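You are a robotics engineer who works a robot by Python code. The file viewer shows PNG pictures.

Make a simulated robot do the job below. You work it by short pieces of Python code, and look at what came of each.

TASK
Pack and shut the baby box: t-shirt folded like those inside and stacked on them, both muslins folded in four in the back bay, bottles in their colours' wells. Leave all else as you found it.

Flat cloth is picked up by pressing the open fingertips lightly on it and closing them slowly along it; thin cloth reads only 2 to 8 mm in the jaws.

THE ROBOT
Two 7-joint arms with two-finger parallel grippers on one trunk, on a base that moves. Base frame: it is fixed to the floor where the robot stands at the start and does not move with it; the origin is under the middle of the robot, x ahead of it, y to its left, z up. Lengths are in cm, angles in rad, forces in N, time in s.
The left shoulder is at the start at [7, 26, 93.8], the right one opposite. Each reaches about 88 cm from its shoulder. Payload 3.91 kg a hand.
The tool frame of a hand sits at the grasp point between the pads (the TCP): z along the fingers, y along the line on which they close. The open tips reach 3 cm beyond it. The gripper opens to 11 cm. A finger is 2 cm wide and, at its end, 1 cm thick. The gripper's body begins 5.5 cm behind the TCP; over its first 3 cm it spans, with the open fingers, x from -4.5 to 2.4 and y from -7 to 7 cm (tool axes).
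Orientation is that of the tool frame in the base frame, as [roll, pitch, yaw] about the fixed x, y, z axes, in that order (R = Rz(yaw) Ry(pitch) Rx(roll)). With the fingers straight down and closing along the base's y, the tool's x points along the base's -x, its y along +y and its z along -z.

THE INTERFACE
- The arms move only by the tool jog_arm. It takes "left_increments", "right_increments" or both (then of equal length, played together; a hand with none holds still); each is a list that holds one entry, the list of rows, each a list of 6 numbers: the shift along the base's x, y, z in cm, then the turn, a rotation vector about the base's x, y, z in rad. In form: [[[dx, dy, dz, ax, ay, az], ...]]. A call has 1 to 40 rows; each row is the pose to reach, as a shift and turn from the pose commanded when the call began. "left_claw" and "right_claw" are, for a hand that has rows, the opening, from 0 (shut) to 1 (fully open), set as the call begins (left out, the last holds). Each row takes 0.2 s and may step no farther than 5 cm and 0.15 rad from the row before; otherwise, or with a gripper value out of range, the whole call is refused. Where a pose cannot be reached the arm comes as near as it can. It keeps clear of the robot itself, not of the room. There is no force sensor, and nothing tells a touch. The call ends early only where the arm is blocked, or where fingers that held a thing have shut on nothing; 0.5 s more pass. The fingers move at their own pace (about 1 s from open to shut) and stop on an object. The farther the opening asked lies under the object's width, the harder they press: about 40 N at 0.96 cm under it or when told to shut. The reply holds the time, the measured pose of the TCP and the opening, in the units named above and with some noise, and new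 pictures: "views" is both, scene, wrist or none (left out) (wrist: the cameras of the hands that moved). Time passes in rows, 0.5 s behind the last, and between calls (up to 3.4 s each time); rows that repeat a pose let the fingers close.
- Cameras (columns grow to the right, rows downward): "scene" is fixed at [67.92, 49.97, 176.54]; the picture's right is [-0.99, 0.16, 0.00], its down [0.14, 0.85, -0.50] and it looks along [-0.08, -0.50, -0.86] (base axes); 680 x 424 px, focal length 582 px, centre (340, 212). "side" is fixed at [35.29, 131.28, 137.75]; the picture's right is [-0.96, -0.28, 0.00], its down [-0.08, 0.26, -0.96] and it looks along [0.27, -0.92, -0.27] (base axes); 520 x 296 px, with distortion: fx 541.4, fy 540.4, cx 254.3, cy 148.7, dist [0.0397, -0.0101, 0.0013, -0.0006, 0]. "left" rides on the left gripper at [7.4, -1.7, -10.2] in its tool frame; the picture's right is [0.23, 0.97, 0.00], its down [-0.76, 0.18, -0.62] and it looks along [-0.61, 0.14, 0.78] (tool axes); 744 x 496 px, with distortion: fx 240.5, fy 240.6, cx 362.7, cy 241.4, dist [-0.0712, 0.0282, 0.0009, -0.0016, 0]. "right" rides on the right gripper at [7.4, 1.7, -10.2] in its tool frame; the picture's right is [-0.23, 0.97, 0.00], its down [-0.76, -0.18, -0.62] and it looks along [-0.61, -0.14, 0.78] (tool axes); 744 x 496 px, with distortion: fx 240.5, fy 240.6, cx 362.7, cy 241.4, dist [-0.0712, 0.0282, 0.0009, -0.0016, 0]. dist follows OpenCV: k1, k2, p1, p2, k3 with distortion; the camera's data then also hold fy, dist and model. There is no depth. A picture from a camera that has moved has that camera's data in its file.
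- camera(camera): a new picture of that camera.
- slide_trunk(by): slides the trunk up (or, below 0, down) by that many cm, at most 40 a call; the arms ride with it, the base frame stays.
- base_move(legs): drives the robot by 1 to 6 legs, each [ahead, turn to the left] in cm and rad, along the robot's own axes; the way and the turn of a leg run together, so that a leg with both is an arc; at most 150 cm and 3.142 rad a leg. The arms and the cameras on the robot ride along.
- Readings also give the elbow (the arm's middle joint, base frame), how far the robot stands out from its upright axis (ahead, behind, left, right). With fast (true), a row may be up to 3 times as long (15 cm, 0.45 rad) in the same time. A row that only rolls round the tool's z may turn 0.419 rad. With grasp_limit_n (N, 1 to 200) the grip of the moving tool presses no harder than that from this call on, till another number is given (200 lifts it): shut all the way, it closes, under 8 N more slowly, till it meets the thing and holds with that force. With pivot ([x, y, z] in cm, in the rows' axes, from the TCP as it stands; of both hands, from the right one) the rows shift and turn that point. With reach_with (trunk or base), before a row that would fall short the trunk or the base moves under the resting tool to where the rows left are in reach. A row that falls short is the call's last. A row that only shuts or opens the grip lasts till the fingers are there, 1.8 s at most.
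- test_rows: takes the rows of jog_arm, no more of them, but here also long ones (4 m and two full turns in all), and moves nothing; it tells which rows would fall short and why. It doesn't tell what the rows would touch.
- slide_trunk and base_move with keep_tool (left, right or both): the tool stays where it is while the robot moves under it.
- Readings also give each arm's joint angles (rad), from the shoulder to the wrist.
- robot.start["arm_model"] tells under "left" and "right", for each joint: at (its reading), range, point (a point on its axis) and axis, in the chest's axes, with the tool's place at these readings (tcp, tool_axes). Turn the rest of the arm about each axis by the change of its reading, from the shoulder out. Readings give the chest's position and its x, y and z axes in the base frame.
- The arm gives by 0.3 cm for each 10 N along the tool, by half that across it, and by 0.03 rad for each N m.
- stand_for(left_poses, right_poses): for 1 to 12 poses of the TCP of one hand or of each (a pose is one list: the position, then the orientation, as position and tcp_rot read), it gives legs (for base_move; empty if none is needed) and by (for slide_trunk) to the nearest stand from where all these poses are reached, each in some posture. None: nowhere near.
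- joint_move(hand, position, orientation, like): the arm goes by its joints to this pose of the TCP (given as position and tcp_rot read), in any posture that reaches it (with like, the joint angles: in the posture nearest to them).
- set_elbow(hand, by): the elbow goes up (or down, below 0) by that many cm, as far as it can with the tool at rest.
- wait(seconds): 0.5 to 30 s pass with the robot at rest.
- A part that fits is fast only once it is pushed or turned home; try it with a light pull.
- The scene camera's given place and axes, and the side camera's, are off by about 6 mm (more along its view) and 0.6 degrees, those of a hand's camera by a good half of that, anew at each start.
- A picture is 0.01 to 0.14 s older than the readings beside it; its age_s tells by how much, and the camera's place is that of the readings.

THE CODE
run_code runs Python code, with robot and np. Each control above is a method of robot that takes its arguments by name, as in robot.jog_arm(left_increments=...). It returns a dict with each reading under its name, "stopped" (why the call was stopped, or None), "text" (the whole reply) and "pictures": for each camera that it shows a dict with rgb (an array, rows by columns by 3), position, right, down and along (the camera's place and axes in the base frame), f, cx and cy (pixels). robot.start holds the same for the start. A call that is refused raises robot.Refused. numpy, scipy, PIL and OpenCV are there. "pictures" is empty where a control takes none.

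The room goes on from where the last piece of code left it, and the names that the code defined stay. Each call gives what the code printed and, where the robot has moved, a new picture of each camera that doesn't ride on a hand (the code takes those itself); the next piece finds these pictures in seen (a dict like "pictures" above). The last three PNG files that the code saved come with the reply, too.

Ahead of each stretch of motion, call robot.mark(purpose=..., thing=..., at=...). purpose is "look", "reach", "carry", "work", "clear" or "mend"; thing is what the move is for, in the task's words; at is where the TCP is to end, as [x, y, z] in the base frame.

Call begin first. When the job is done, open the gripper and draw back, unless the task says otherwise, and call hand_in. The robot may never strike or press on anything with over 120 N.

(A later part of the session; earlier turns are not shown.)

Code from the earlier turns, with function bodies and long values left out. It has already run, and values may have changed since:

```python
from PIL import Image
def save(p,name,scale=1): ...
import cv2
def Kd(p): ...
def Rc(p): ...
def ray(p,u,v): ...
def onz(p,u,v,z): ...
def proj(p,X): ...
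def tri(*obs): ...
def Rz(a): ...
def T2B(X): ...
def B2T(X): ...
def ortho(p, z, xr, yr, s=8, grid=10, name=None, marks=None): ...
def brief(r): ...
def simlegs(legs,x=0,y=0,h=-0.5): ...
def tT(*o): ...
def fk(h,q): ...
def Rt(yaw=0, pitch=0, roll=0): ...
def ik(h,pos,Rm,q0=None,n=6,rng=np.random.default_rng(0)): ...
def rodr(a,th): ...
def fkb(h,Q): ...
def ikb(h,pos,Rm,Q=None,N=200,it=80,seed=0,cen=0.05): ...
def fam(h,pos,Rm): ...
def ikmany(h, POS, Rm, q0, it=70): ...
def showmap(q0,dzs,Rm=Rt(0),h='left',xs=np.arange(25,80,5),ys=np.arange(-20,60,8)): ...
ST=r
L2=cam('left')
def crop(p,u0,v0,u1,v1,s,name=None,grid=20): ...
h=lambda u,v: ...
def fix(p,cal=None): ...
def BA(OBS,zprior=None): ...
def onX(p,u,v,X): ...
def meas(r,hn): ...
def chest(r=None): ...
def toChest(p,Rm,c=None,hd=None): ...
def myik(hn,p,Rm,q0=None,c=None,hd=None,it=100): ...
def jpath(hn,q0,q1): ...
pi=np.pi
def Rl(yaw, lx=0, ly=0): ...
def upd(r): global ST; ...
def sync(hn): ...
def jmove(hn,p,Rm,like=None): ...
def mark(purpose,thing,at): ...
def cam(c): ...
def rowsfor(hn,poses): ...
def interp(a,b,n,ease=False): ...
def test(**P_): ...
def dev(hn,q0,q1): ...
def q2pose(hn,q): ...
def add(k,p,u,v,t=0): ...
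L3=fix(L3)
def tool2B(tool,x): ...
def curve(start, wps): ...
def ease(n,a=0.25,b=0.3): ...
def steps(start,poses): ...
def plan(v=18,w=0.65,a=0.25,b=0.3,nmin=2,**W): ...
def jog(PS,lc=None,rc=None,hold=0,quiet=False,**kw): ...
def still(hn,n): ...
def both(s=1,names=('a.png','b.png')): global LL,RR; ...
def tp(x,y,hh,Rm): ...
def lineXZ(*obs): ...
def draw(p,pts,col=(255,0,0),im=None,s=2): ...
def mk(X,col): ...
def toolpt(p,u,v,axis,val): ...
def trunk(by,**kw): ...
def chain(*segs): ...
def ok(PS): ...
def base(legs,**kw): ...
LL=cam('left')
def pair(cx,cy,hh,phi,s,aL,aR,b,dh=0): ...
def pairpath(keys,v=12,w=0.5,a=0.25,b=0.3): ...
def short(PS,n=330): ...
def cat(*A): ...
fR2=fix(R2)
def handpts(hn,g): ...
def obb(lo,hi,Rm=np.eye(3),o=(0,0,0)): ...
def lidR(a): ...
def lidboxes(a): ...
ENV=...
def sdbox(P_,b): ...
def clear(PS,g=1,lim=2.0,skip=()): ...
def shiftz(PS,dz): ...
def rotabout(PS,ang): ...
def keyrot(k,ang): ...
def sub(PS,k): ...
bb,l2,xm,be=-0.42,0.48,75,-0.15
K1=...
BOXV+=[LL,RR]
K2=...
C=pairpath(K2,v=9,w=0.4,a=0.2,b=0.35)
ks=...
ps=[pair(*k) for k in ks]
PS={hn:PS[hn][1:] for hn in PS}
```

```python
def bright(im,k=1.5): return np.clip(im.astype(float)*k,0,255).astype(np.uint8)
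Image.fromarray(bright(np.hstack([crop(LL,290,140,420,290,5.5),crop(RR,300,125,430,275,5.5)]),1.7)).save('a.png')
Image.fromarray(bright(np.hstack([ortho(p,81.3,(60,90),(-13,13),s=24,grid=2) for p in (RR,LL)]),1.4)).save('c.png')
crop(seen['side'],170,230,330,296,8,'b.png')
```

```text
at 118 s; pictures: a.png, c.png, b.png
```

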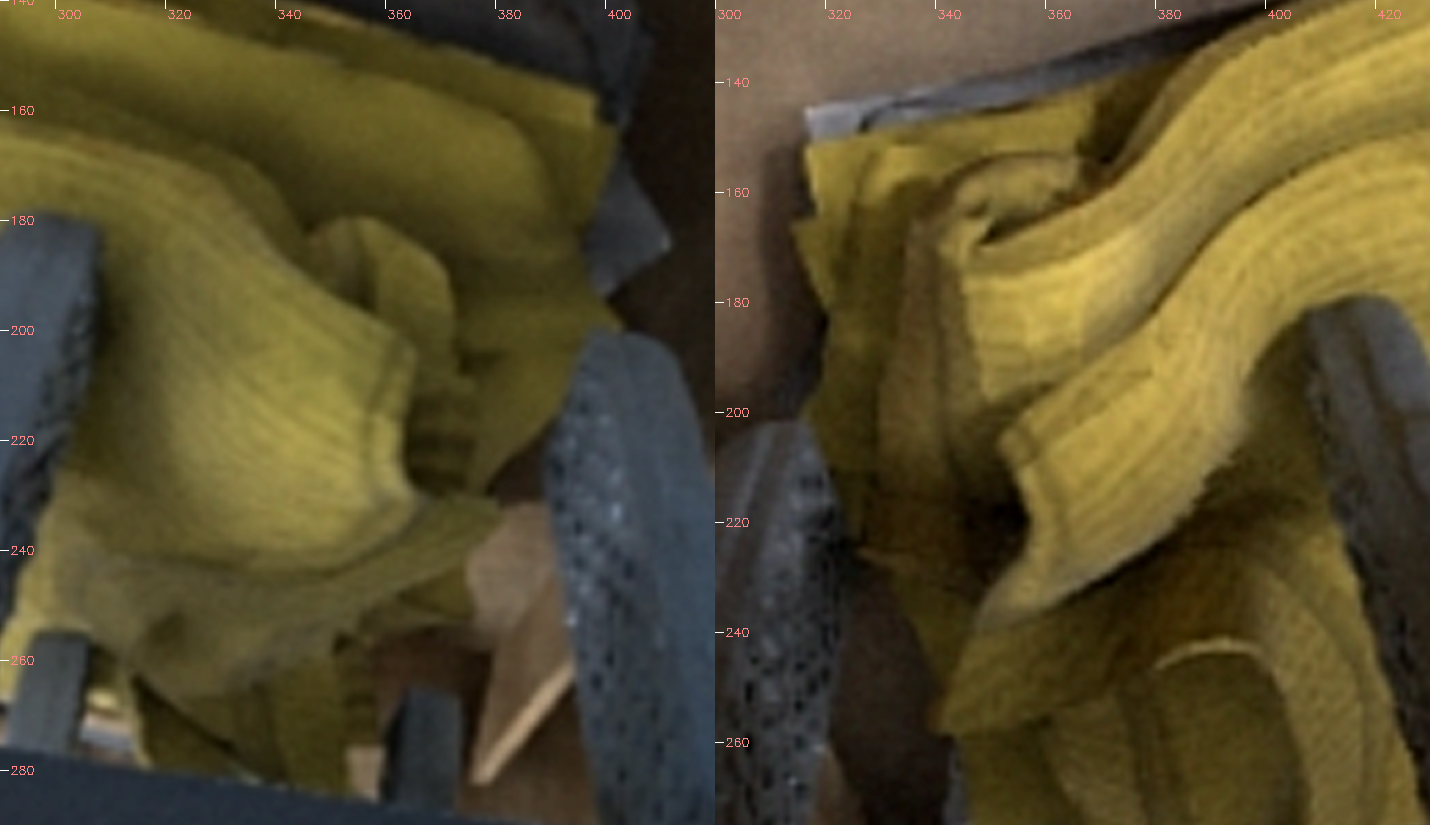

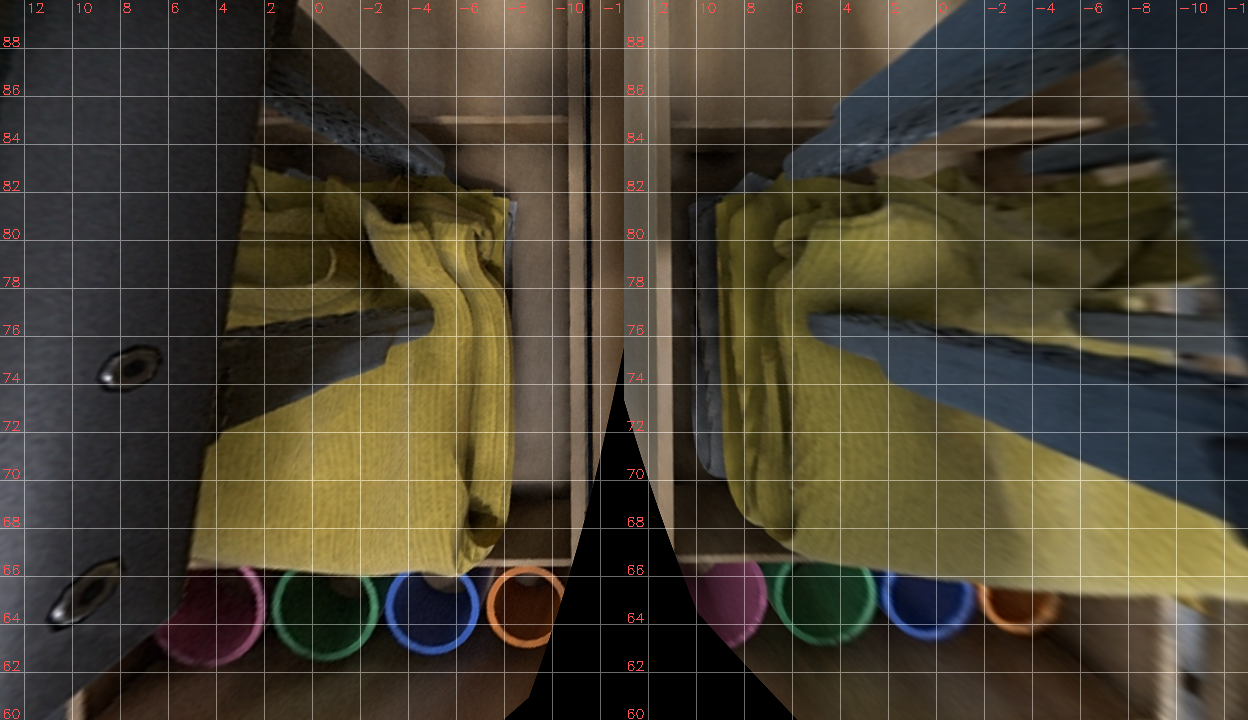

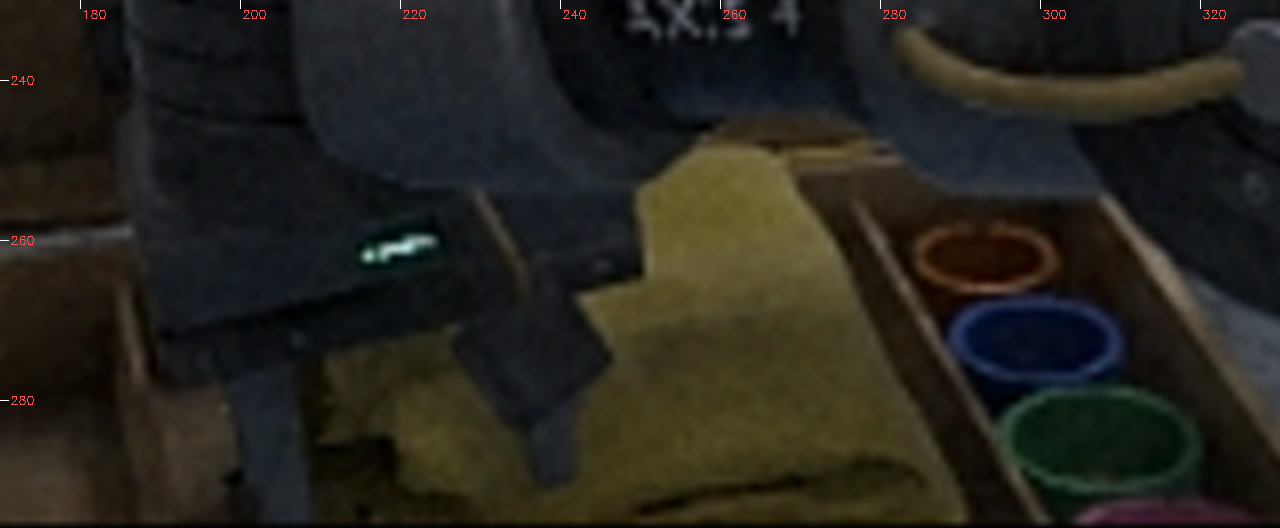

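```python
PS=plan(v=14,w=0.5,left=[tp(79.6,6,9.5,Rl(-pi/2,0.0,-0.33)),tp(76,10,17,Rl(-pi/2,0.35,-0.25))],right=[tp(79.6,-4.2,9.5,Rl(pi/2,0.0,-0.05)),tp(76,-2,17,Rl(pi/2-0.3,0.35,-0.05))])
print(short(PS));clear(PS,5.3)
ok(PS);r=jog(PS)
both(0);save(LL,'a.png',2);save(RR,'b.png',2)
Image.fromarray(bright(np.hstack([ortho(p,81.8,(60,90),(-13,13),s=24,grid=2) for p in (RR,LL)]),1.3)).save('c.png')
```

```text
every row is in reach
clear: {'hands': (3.9, 9.0)}
every row is in reach
left at [75.01 10.72 95.99] err [ 0.03 -0.01  0.06] [-0.005  0.001 -0.002] gap 5.28 q [ 1.33 -0.14 -2.01  1.71 -1.2  -0.72  2.21]
right at [75.   -1.8  96.02] err [0.03 0.06 0.01] [-0.001 -0.001  0.001] gap 5.31 q [ 0.08  0.02 -0.29  1.97  0.09 -1.7  -1.43]
chest z 139.83 t 122.5
at 123 s; pictures: scene, side, a.png, b.png, c.png
```

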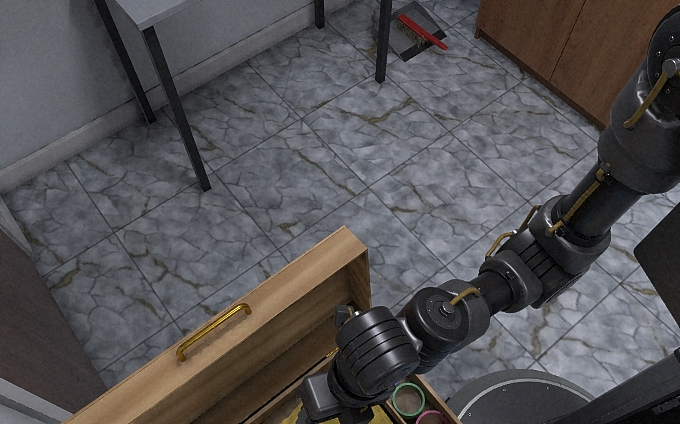

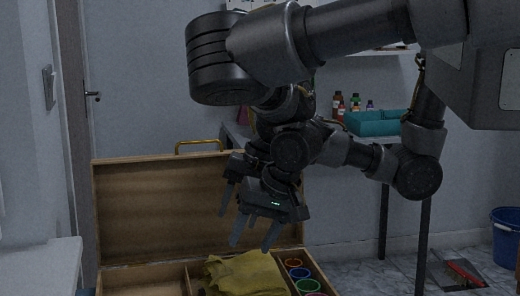

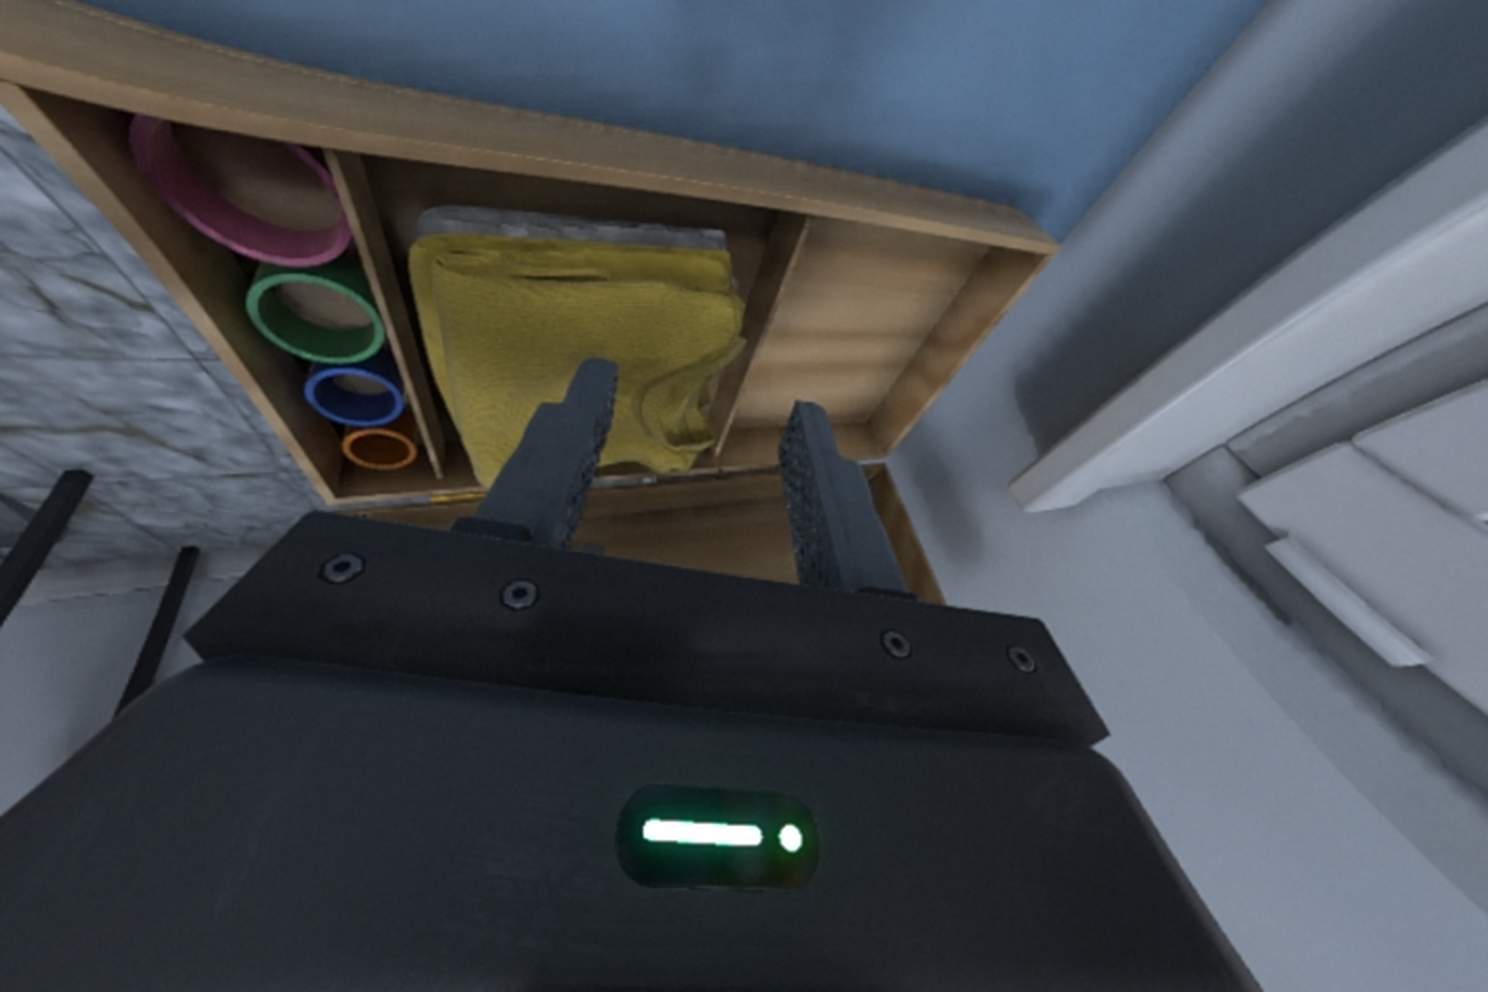

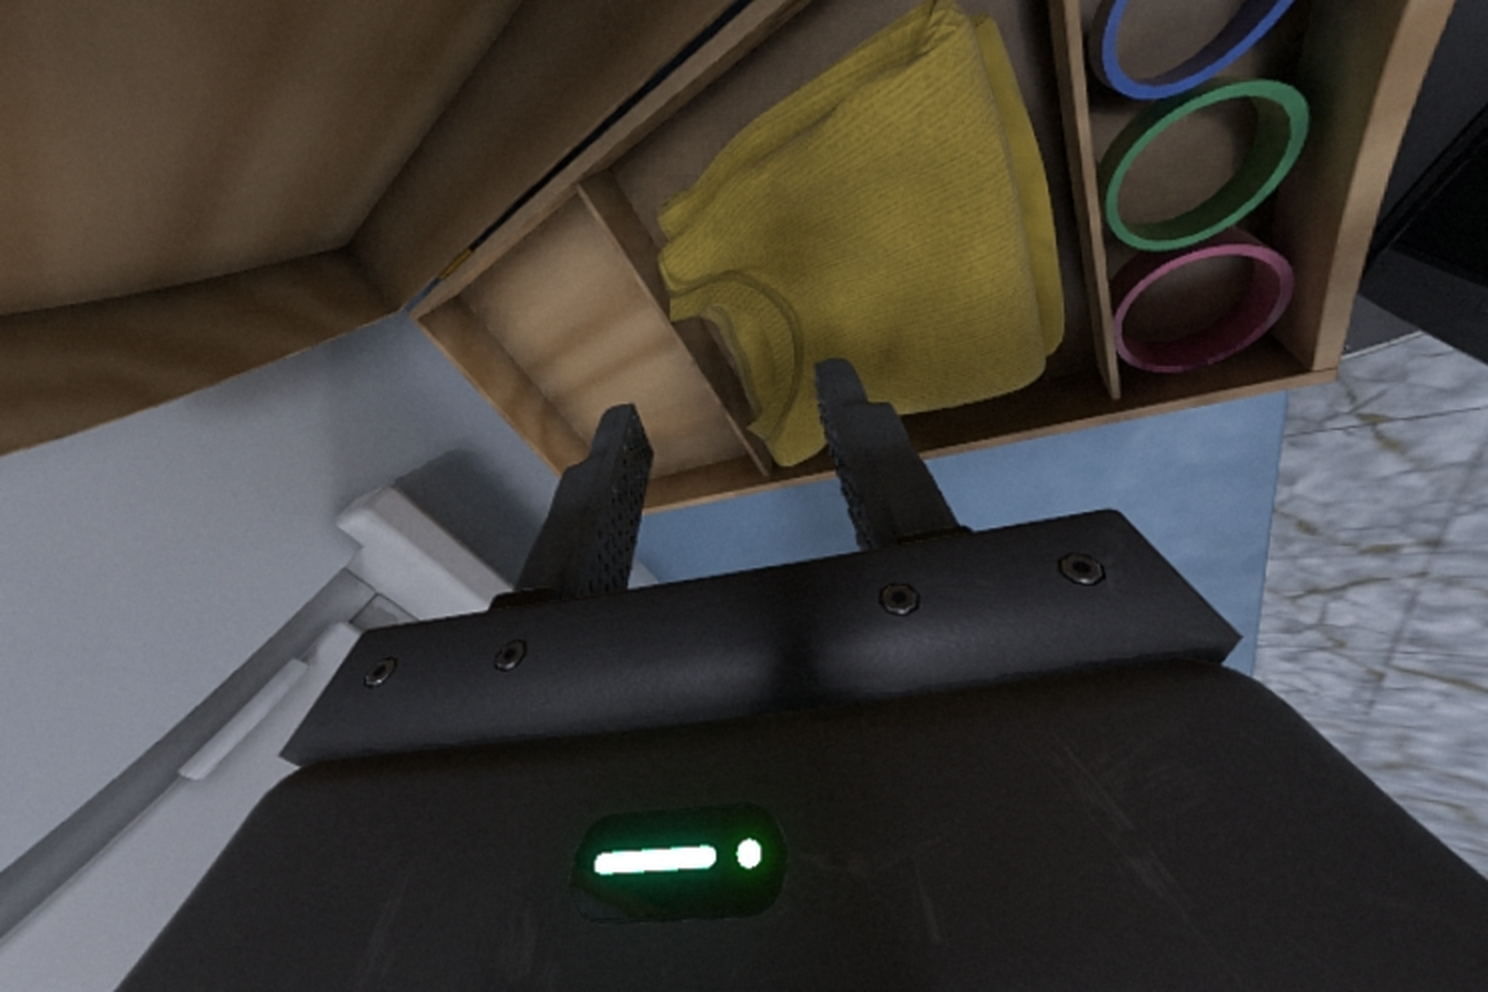

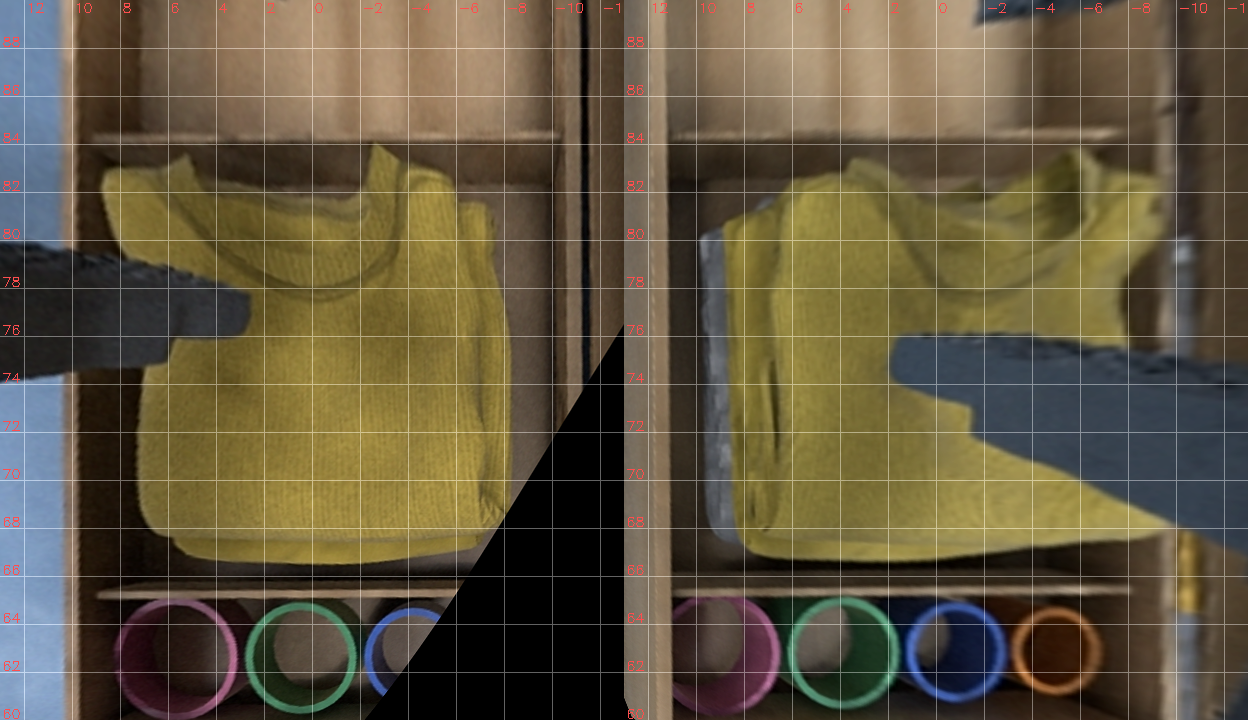

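```python
ENV['shirt']=obb((66,-7.5,76),(84,7.8,84))
mark('reach','teal muslin',(72,62,96))
r=base([[0,0.9]])
both(0);save(LL,'a.png',2);save(RR,'b.png',2)
```

```text
left T[75.7 48.1 95.9] rot[2.79 0.25 2.92] gap 5.28
right T[85.5 40.3 96. ] rot[-2.79  0.05 -0.46] gap 5.31
base T[36.6 30. ] hd 0.534 chest z 139.8 t 125.6 | stopped: None
qL [1.328, -0.143, -2.014, 1.703, -1.199, -0.721, 2.206] qR [0.08, 0.016, -0.291, 1.976, 0.091, -1.695, -1.428]
at 126 s; pictures: scene, side, a.png, b.png
```

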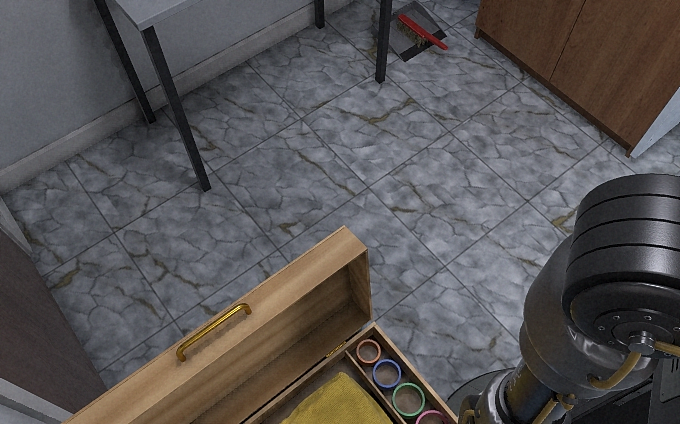

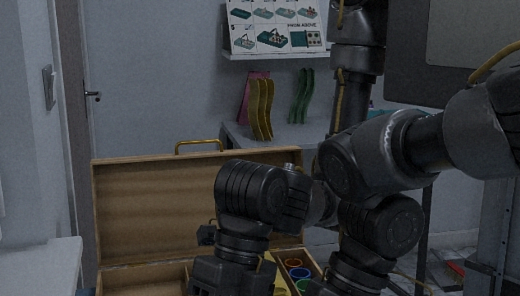

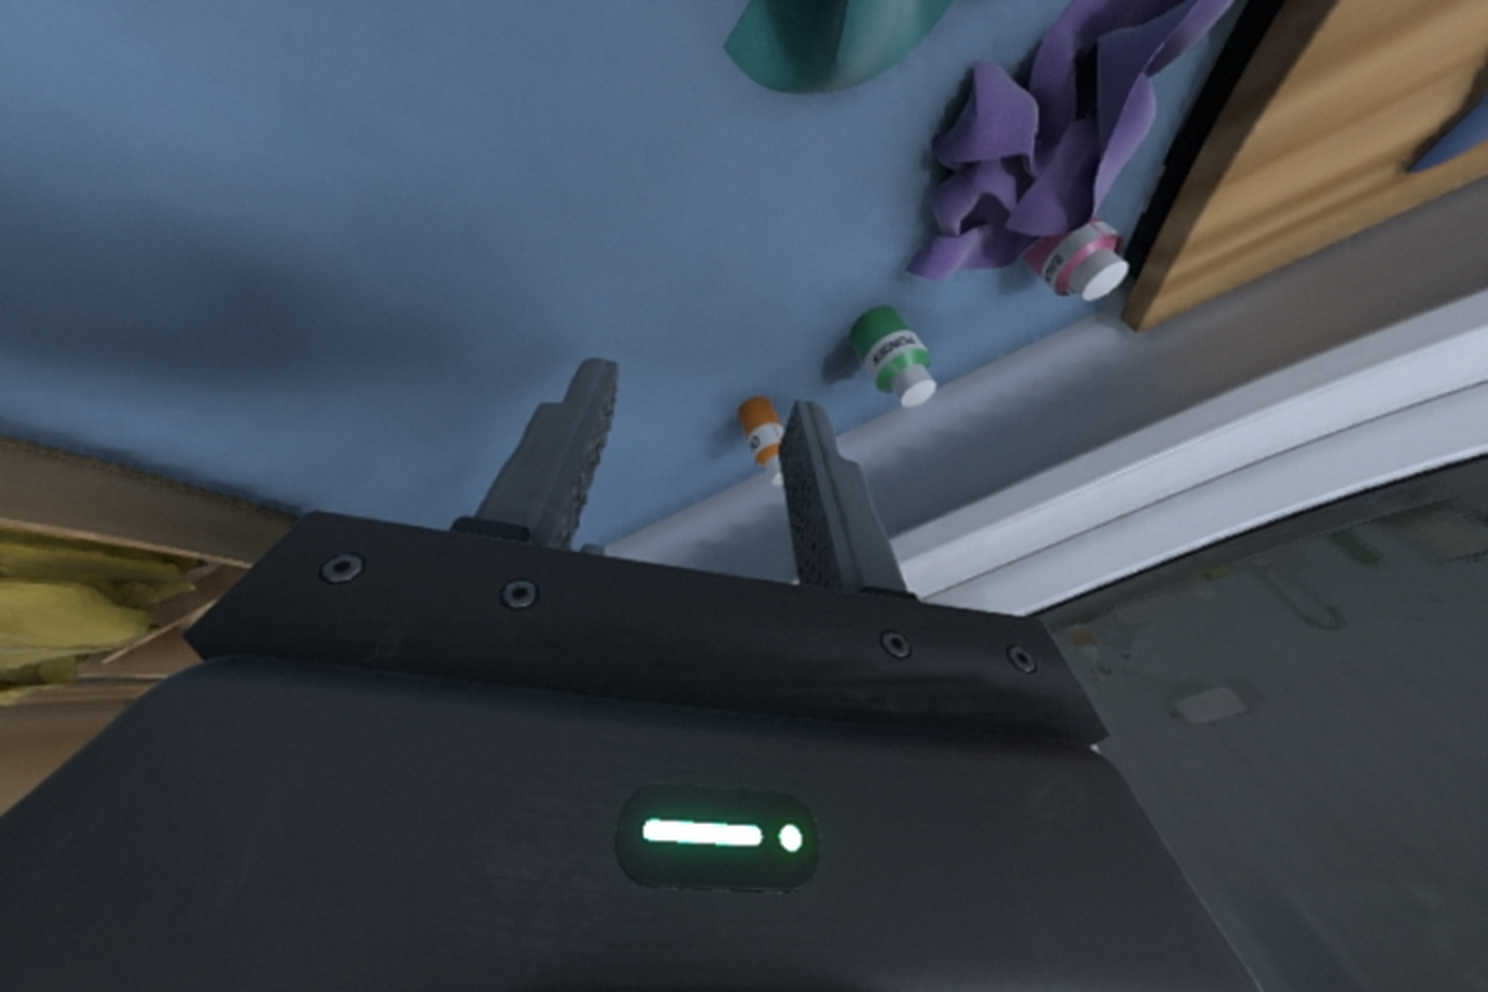

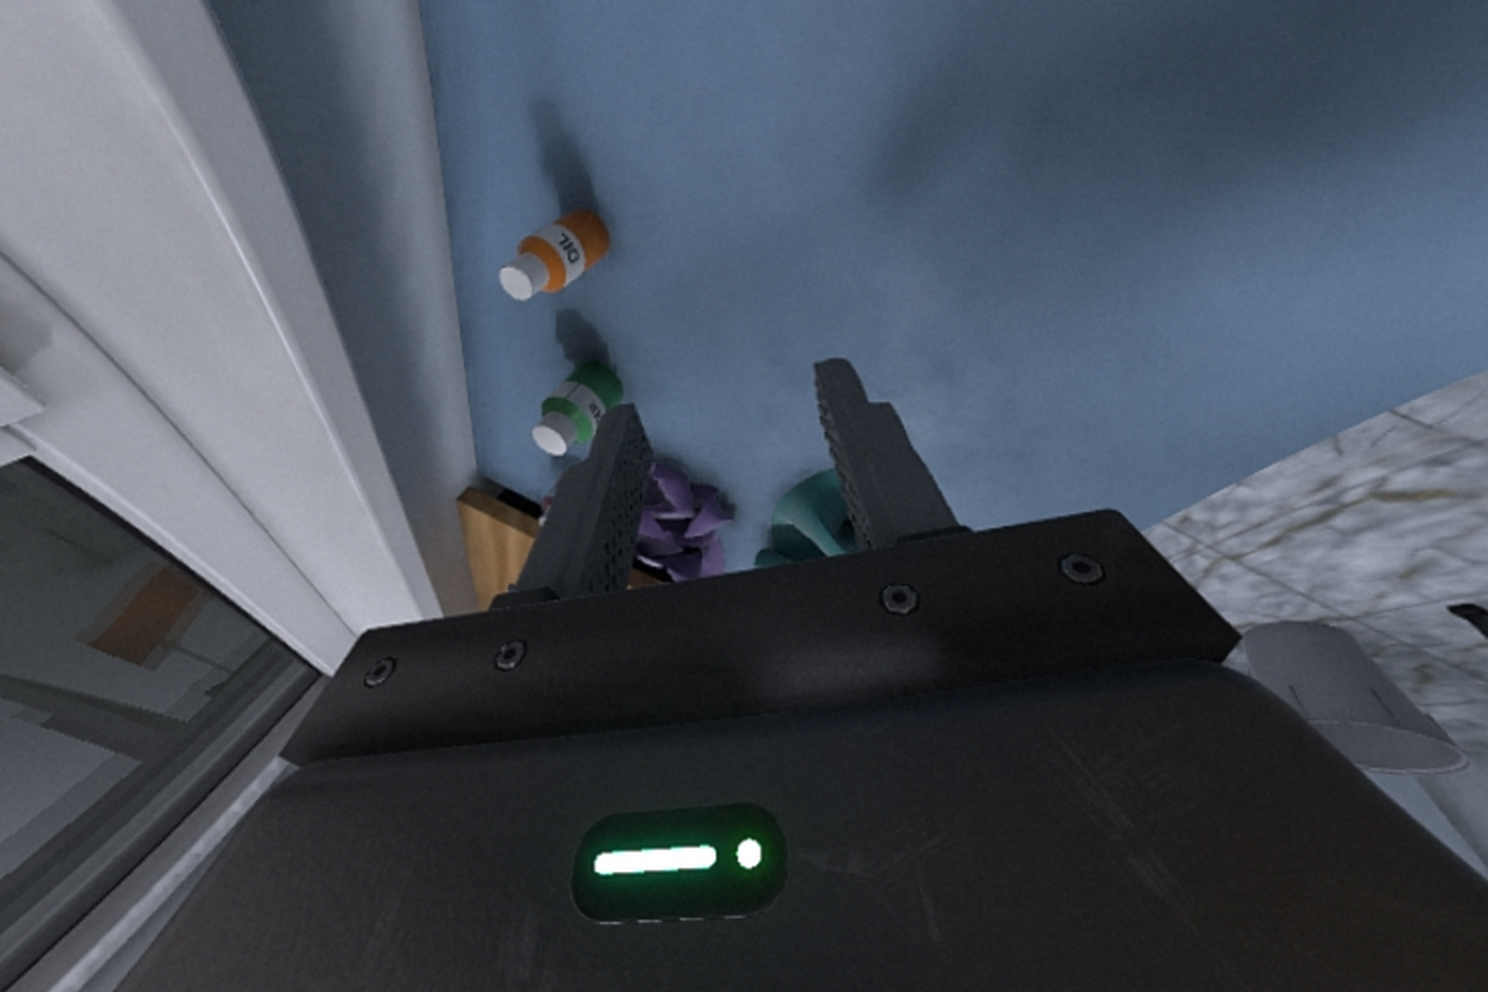

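```python
ENV['teal']=obb((63,55,76),(80,75,81));ENV['purple']=obb((79,62,76),(96,81,81))
def jsim(hn,q1):
    q0=np.array(ST[hn+'_joint angles']);ps=[q2pose(hn,q) for q in np.linspace(q0,q1,15)];print('dev',dev(hn,q0,q1));clear({hn:ps},5,lim=5)
pl=tp(74,68,17,Rl(-pi/2,0.3,0.1))
q,e,m,_=myik('left',*pl);print(q.round(2),e,m);jsim('left',q)
mark('reach','teal muslin',pl[0])
r=jmove('left',*pl,q);brief(r);print(r['left_joint angles'])
PS=plan(v=16,right=[tp(72,48,15,Rl(pi/2,0.25,0.25))]);ok(PS);r=jog(PS,rc=3.4)
both(0);save(LL,'a.png',2);save(RR,'b.png',2)
MV=[LL,RR]
```

```text
[ 0.18 -0.05 -0.26  1.84 -0.12 -1.71 -1.73] 2.6985927473861626e-14 0.29493261688429406
dev (np.float64(22.4), np.float64(0.0))
clear: {}
left T[73.1 67.7 96. ] rot[ 2.84 -0.1   2.09] gap 5.28
right T[85.5 40.2 96. ] rot[-2.79  0.05 -0.46] gap 5.31
base T[36.6 30. ] hd 0.534 chest z 139.9 t 130.2 | stopped: None
[0.182, -0.061, -0.239, 1.834, -0.148, -1.71, -1.717]
every row is in reach
right at [71.24 47.22 94.  ] err [-0.03 -0.05 -0.01] [ 0.001  0.003 -0.004] gap 3.42 q [ 0.21  0.17 -1.    1.98  0.21 -1.69 -0.21]
chest z 139.86 t 132.1
at 132 s; pictures: scene, side, a.png, b.png
```

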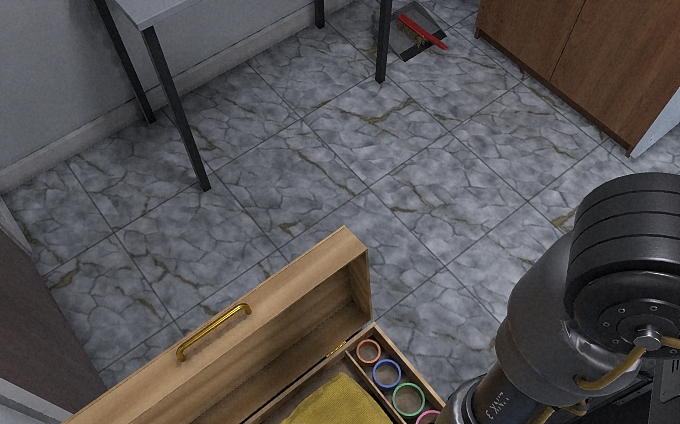

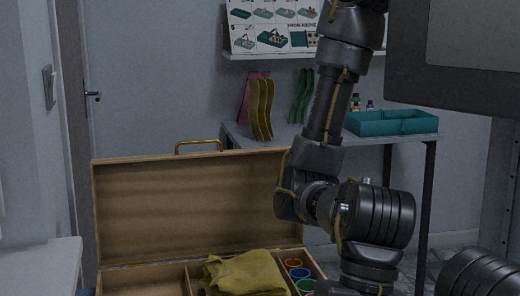

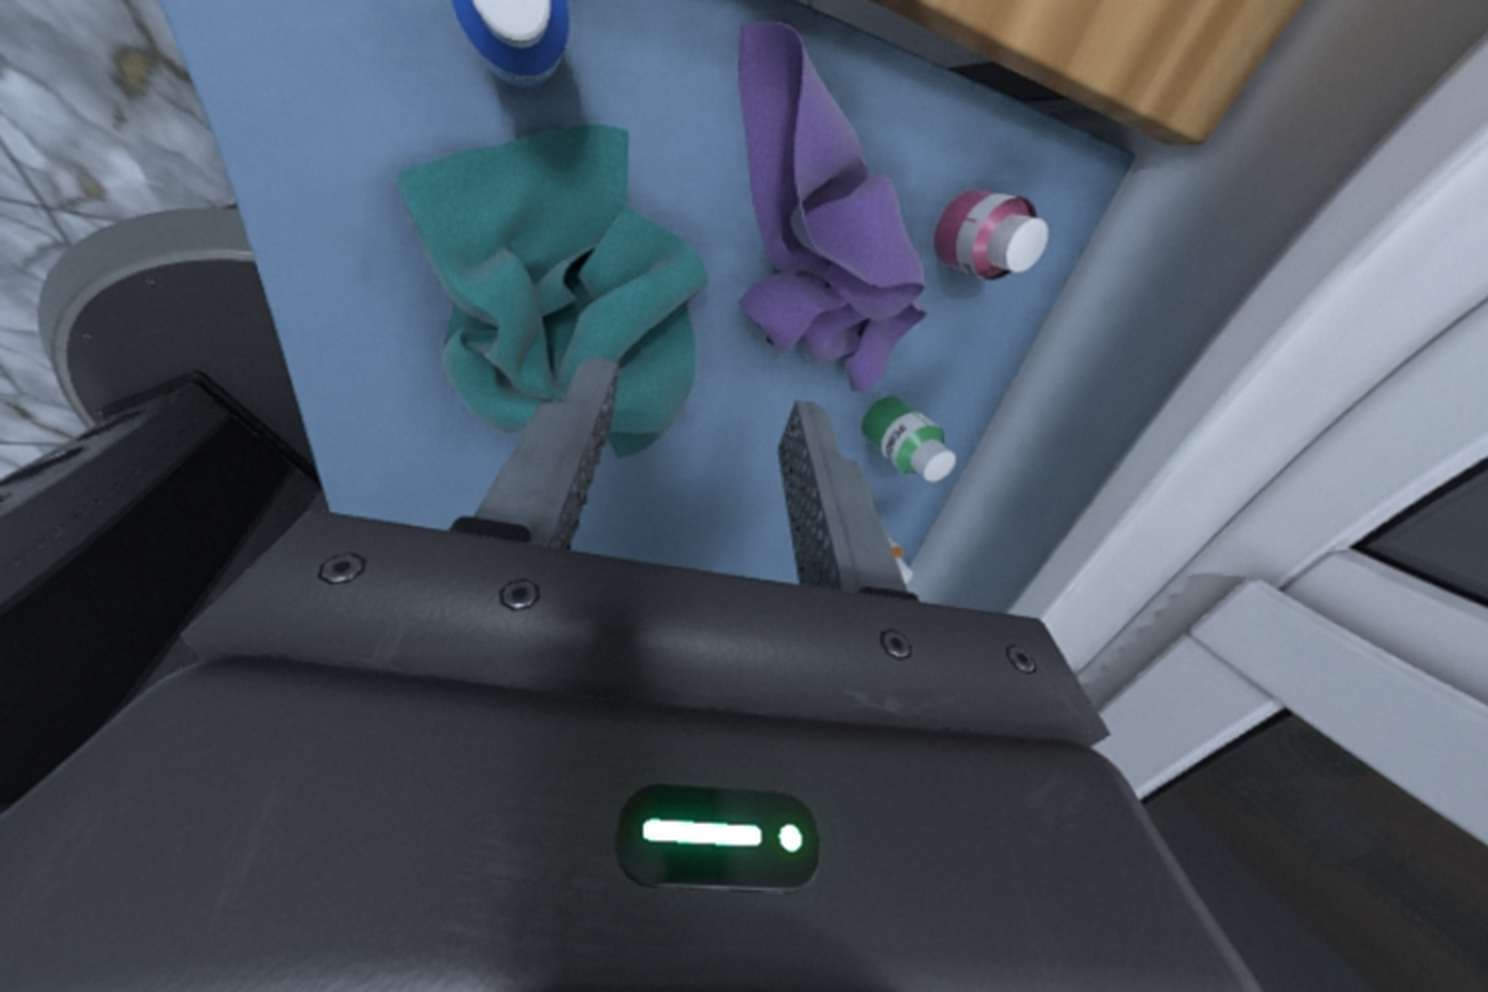

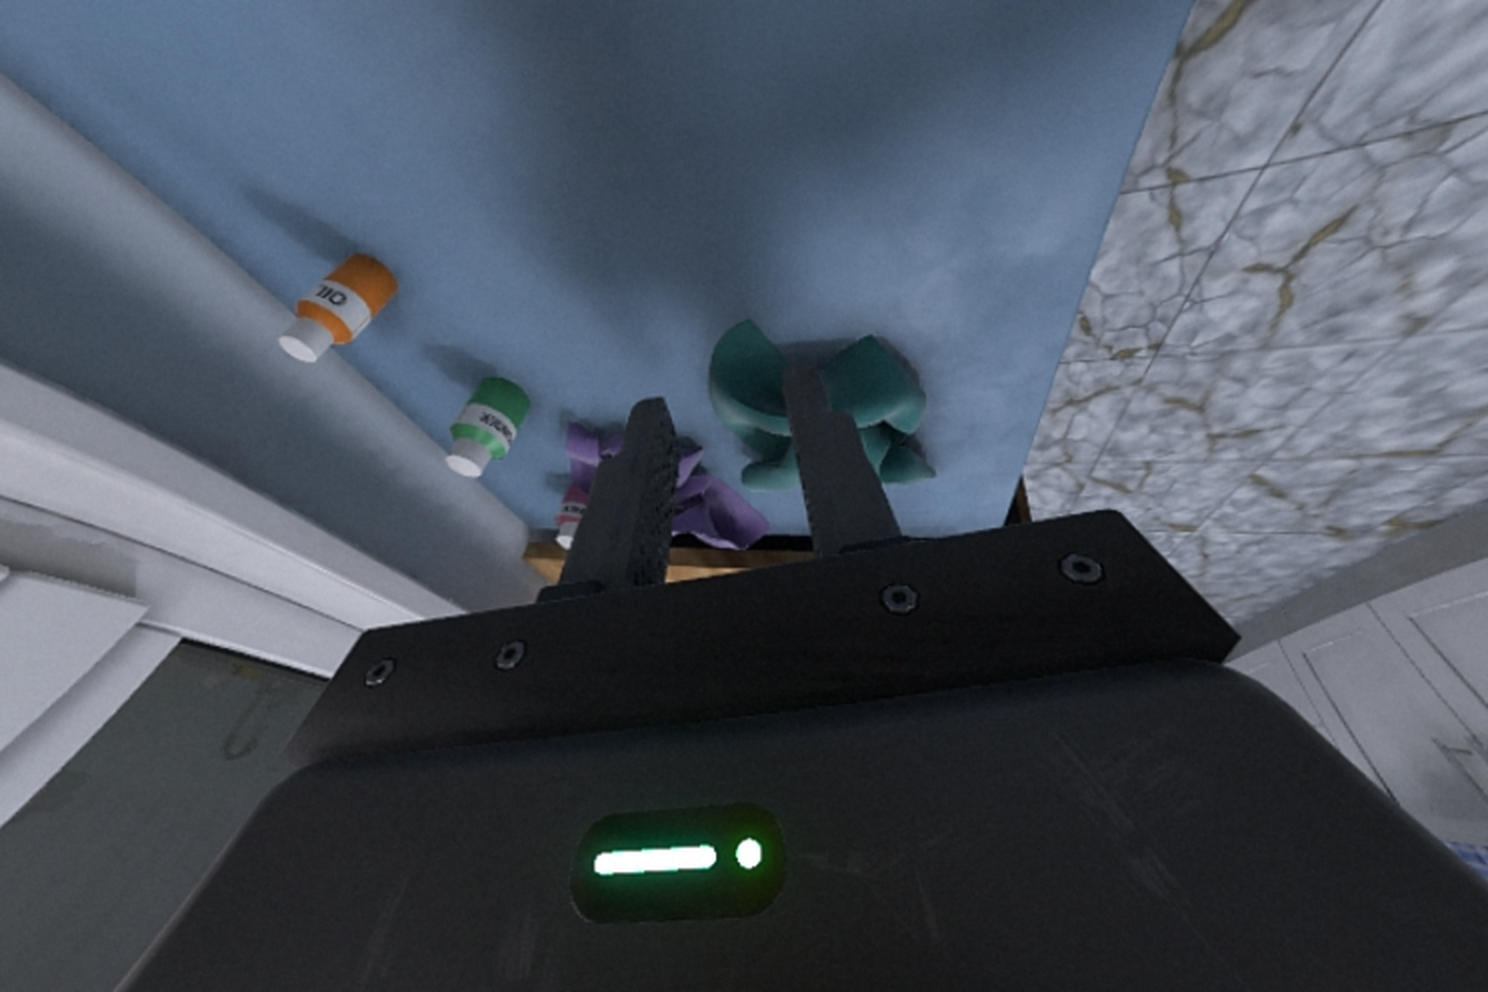

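```python
def camavg(c,n=4):
    ps=[cam(c) for i in range(n)];p=dict(ps[0]);p['rgb']=np.mean([np.asarray(q['rgb']).astype(float) for q in ps],0).round().astype(np.uint8);return p
def enh(im,k=1.6,g=0.8):
    f=im.astype(np.float32)/255;b=cv2.GaussianBlur(f,(0,0),6);f=np.clip(f+0.8*(f-b),0,1)**g*k/1.25
    return np.clip(f*255,0,255).astype(np.uint8)
LL=camavg('left');RR=camavg('right');MV=[LL,RR]
Image.fromarray(enh(crop(LL,185,45,370,240,6.5,grid=10))).save('a.png')
Image.fromarray(np.vstack([enh(crop(RR,340,145,480,255,5.5,grid=10),2),enh(cv2.resize(crop(BOXV[1],0,0,140,110,5.5,grid=0),(770,605)))*0+enh(crop(fR2,445,-10,585,100,5.5,grid=10))])).save('b.png')
Image.fromarray(enh(ortho(LL,76.6,(58,102),(50,84),s=28,grid=2),1.4)).save('c.png')
```

```text
at 132 s; pictures: a.png, b.png, c.png
```

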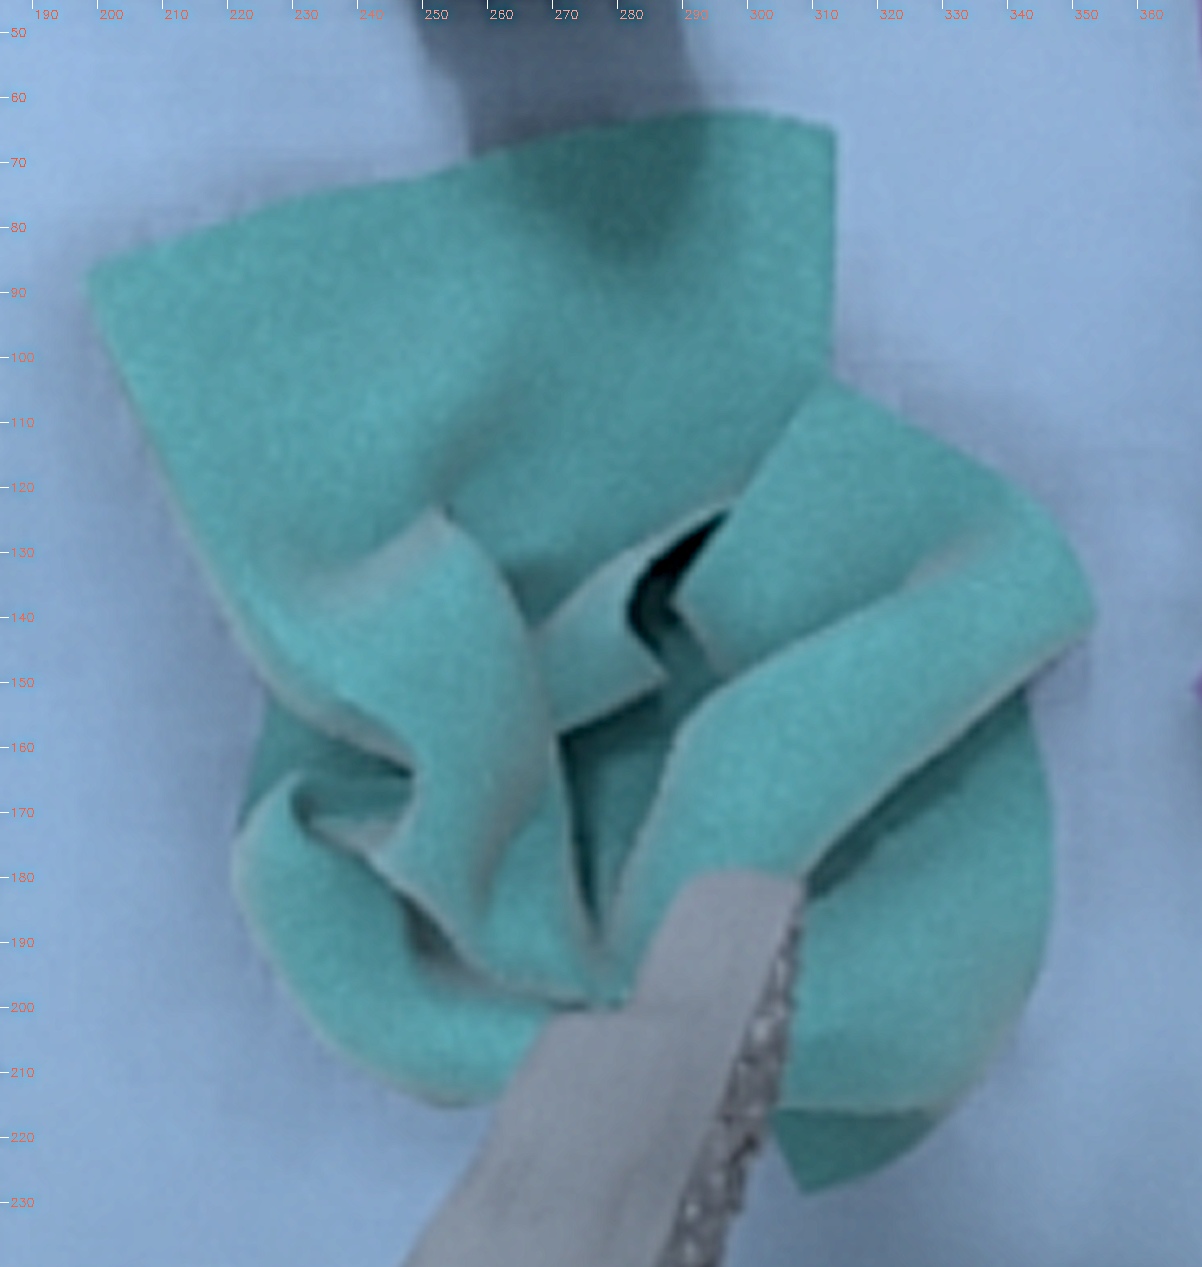

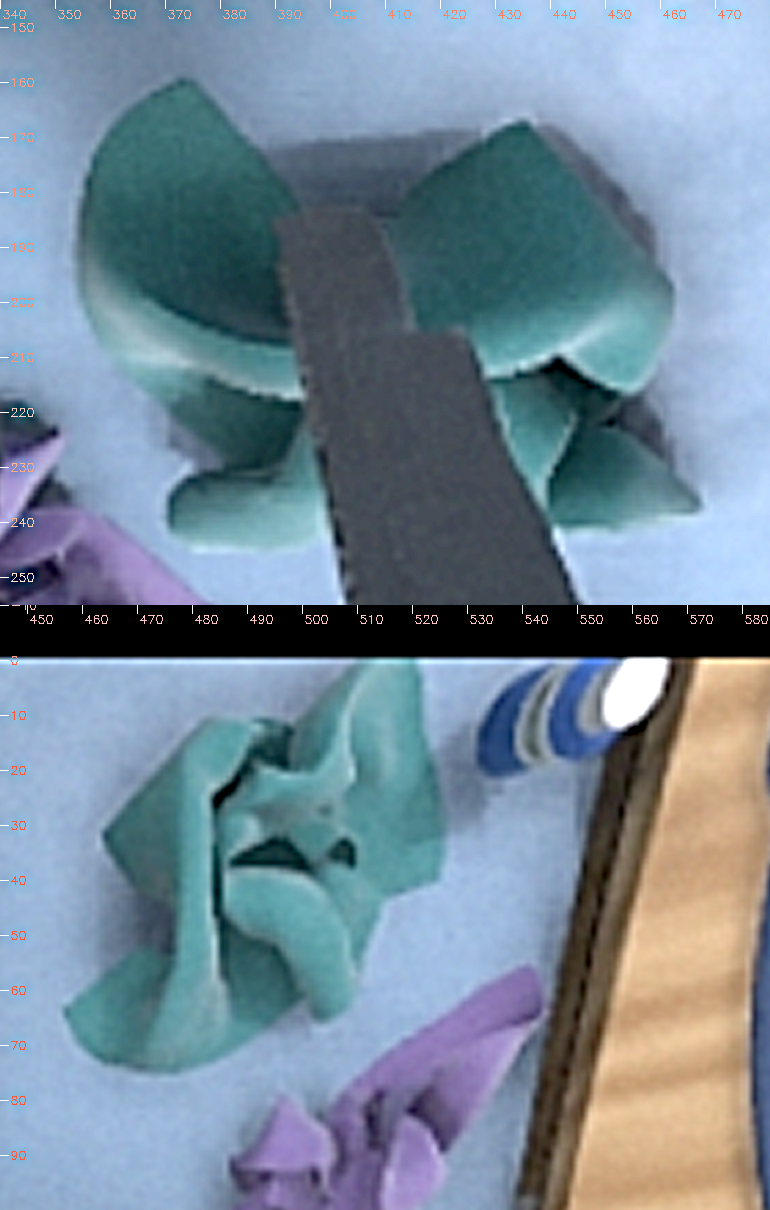

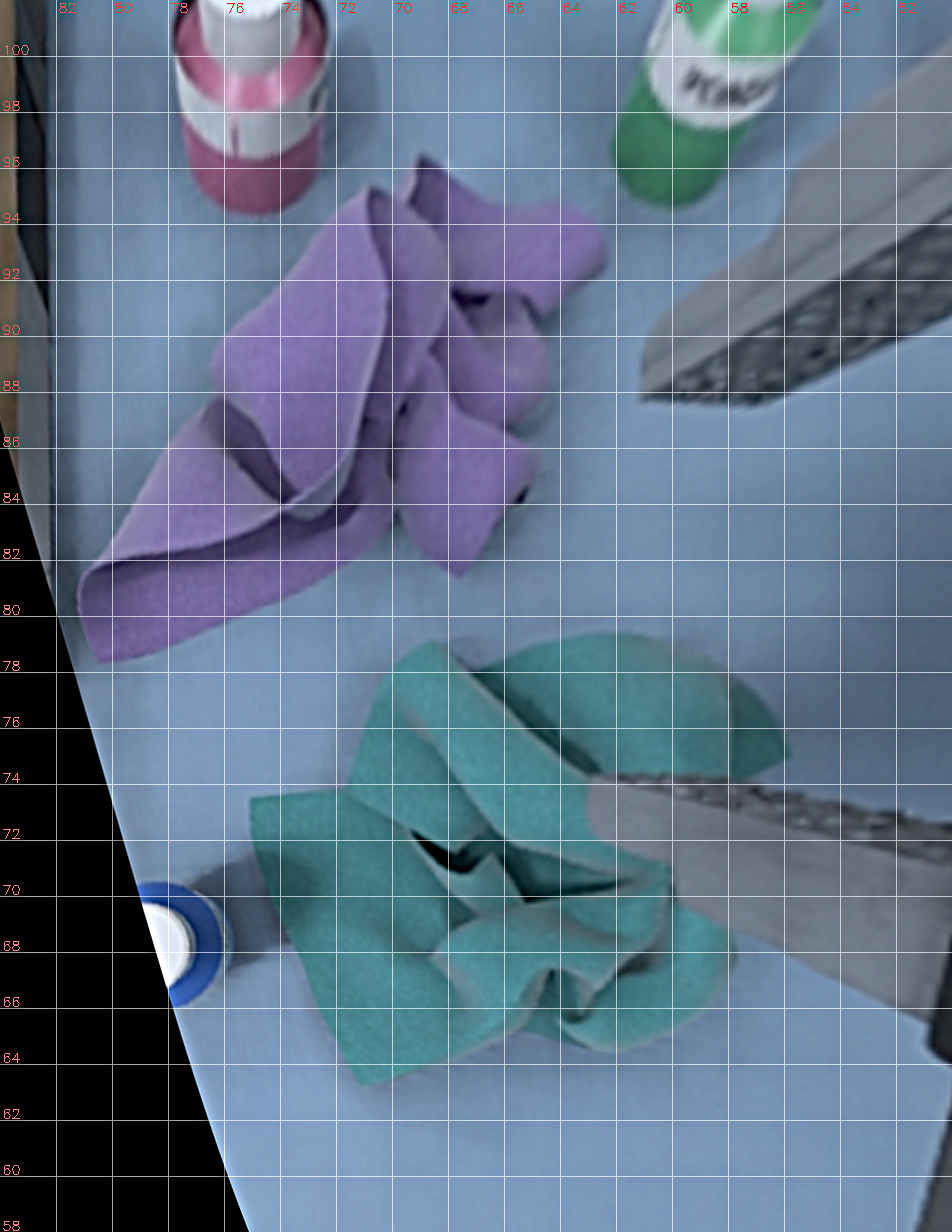

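```python
fL2=fix(L2)
print('A',tT((LL,308.5,229),(RR,373.5,159),(fix(L3),369.3,7.8)))
print('C',tT((LL,313.5,65),(fR2,520.5,40)),B2T(onz(LL,313.5,65,76.1)).round(1),'edges',B2T(onz(LL,313,95,76.2)).round(1),B2T(onz(LL,280,63.5,76.2)).round(1))
print('D',tT((LL,198,87),(RR,467.5,237.5)))
print('A on table',B2T(onz(RR,373.5,159,76.1)).round(1),'edges',B2T(onz(RR,392,181,76.3)).round(1),B2T(onz(RR,361,167,76.3)).round(1))
print('ridge',tT((LL,328,215.5),(RR,357,197)))
Image.fromarray(enh(np.hstack([ortho(p,76.1,(64,82),(52,66),s=40,grid=1) for p in (RR,LL)]),1.7)).save('a.png')
```

```text
A (array([75.3, 55.1, 75.7]), [0.11, 0.2, 0.11])
C (array([73.8, 75.2, 73.3]), [0.19, 0.19]) [73.6 75.1 76.1] edges [73.8 72.4 76.2] [70.3 74.5 76.2]
D (array([63.3, 71.1, 76.4]), [0.13, 0.13])
A on table [75.4 55.  76.1] edges [73.6 58.5 76.3] [77.2 55.8 76.3]
ridge (array([77.6, 58.8, 78.4]), [0.58, 0.58])
at 132 s; pictures: a.png
```

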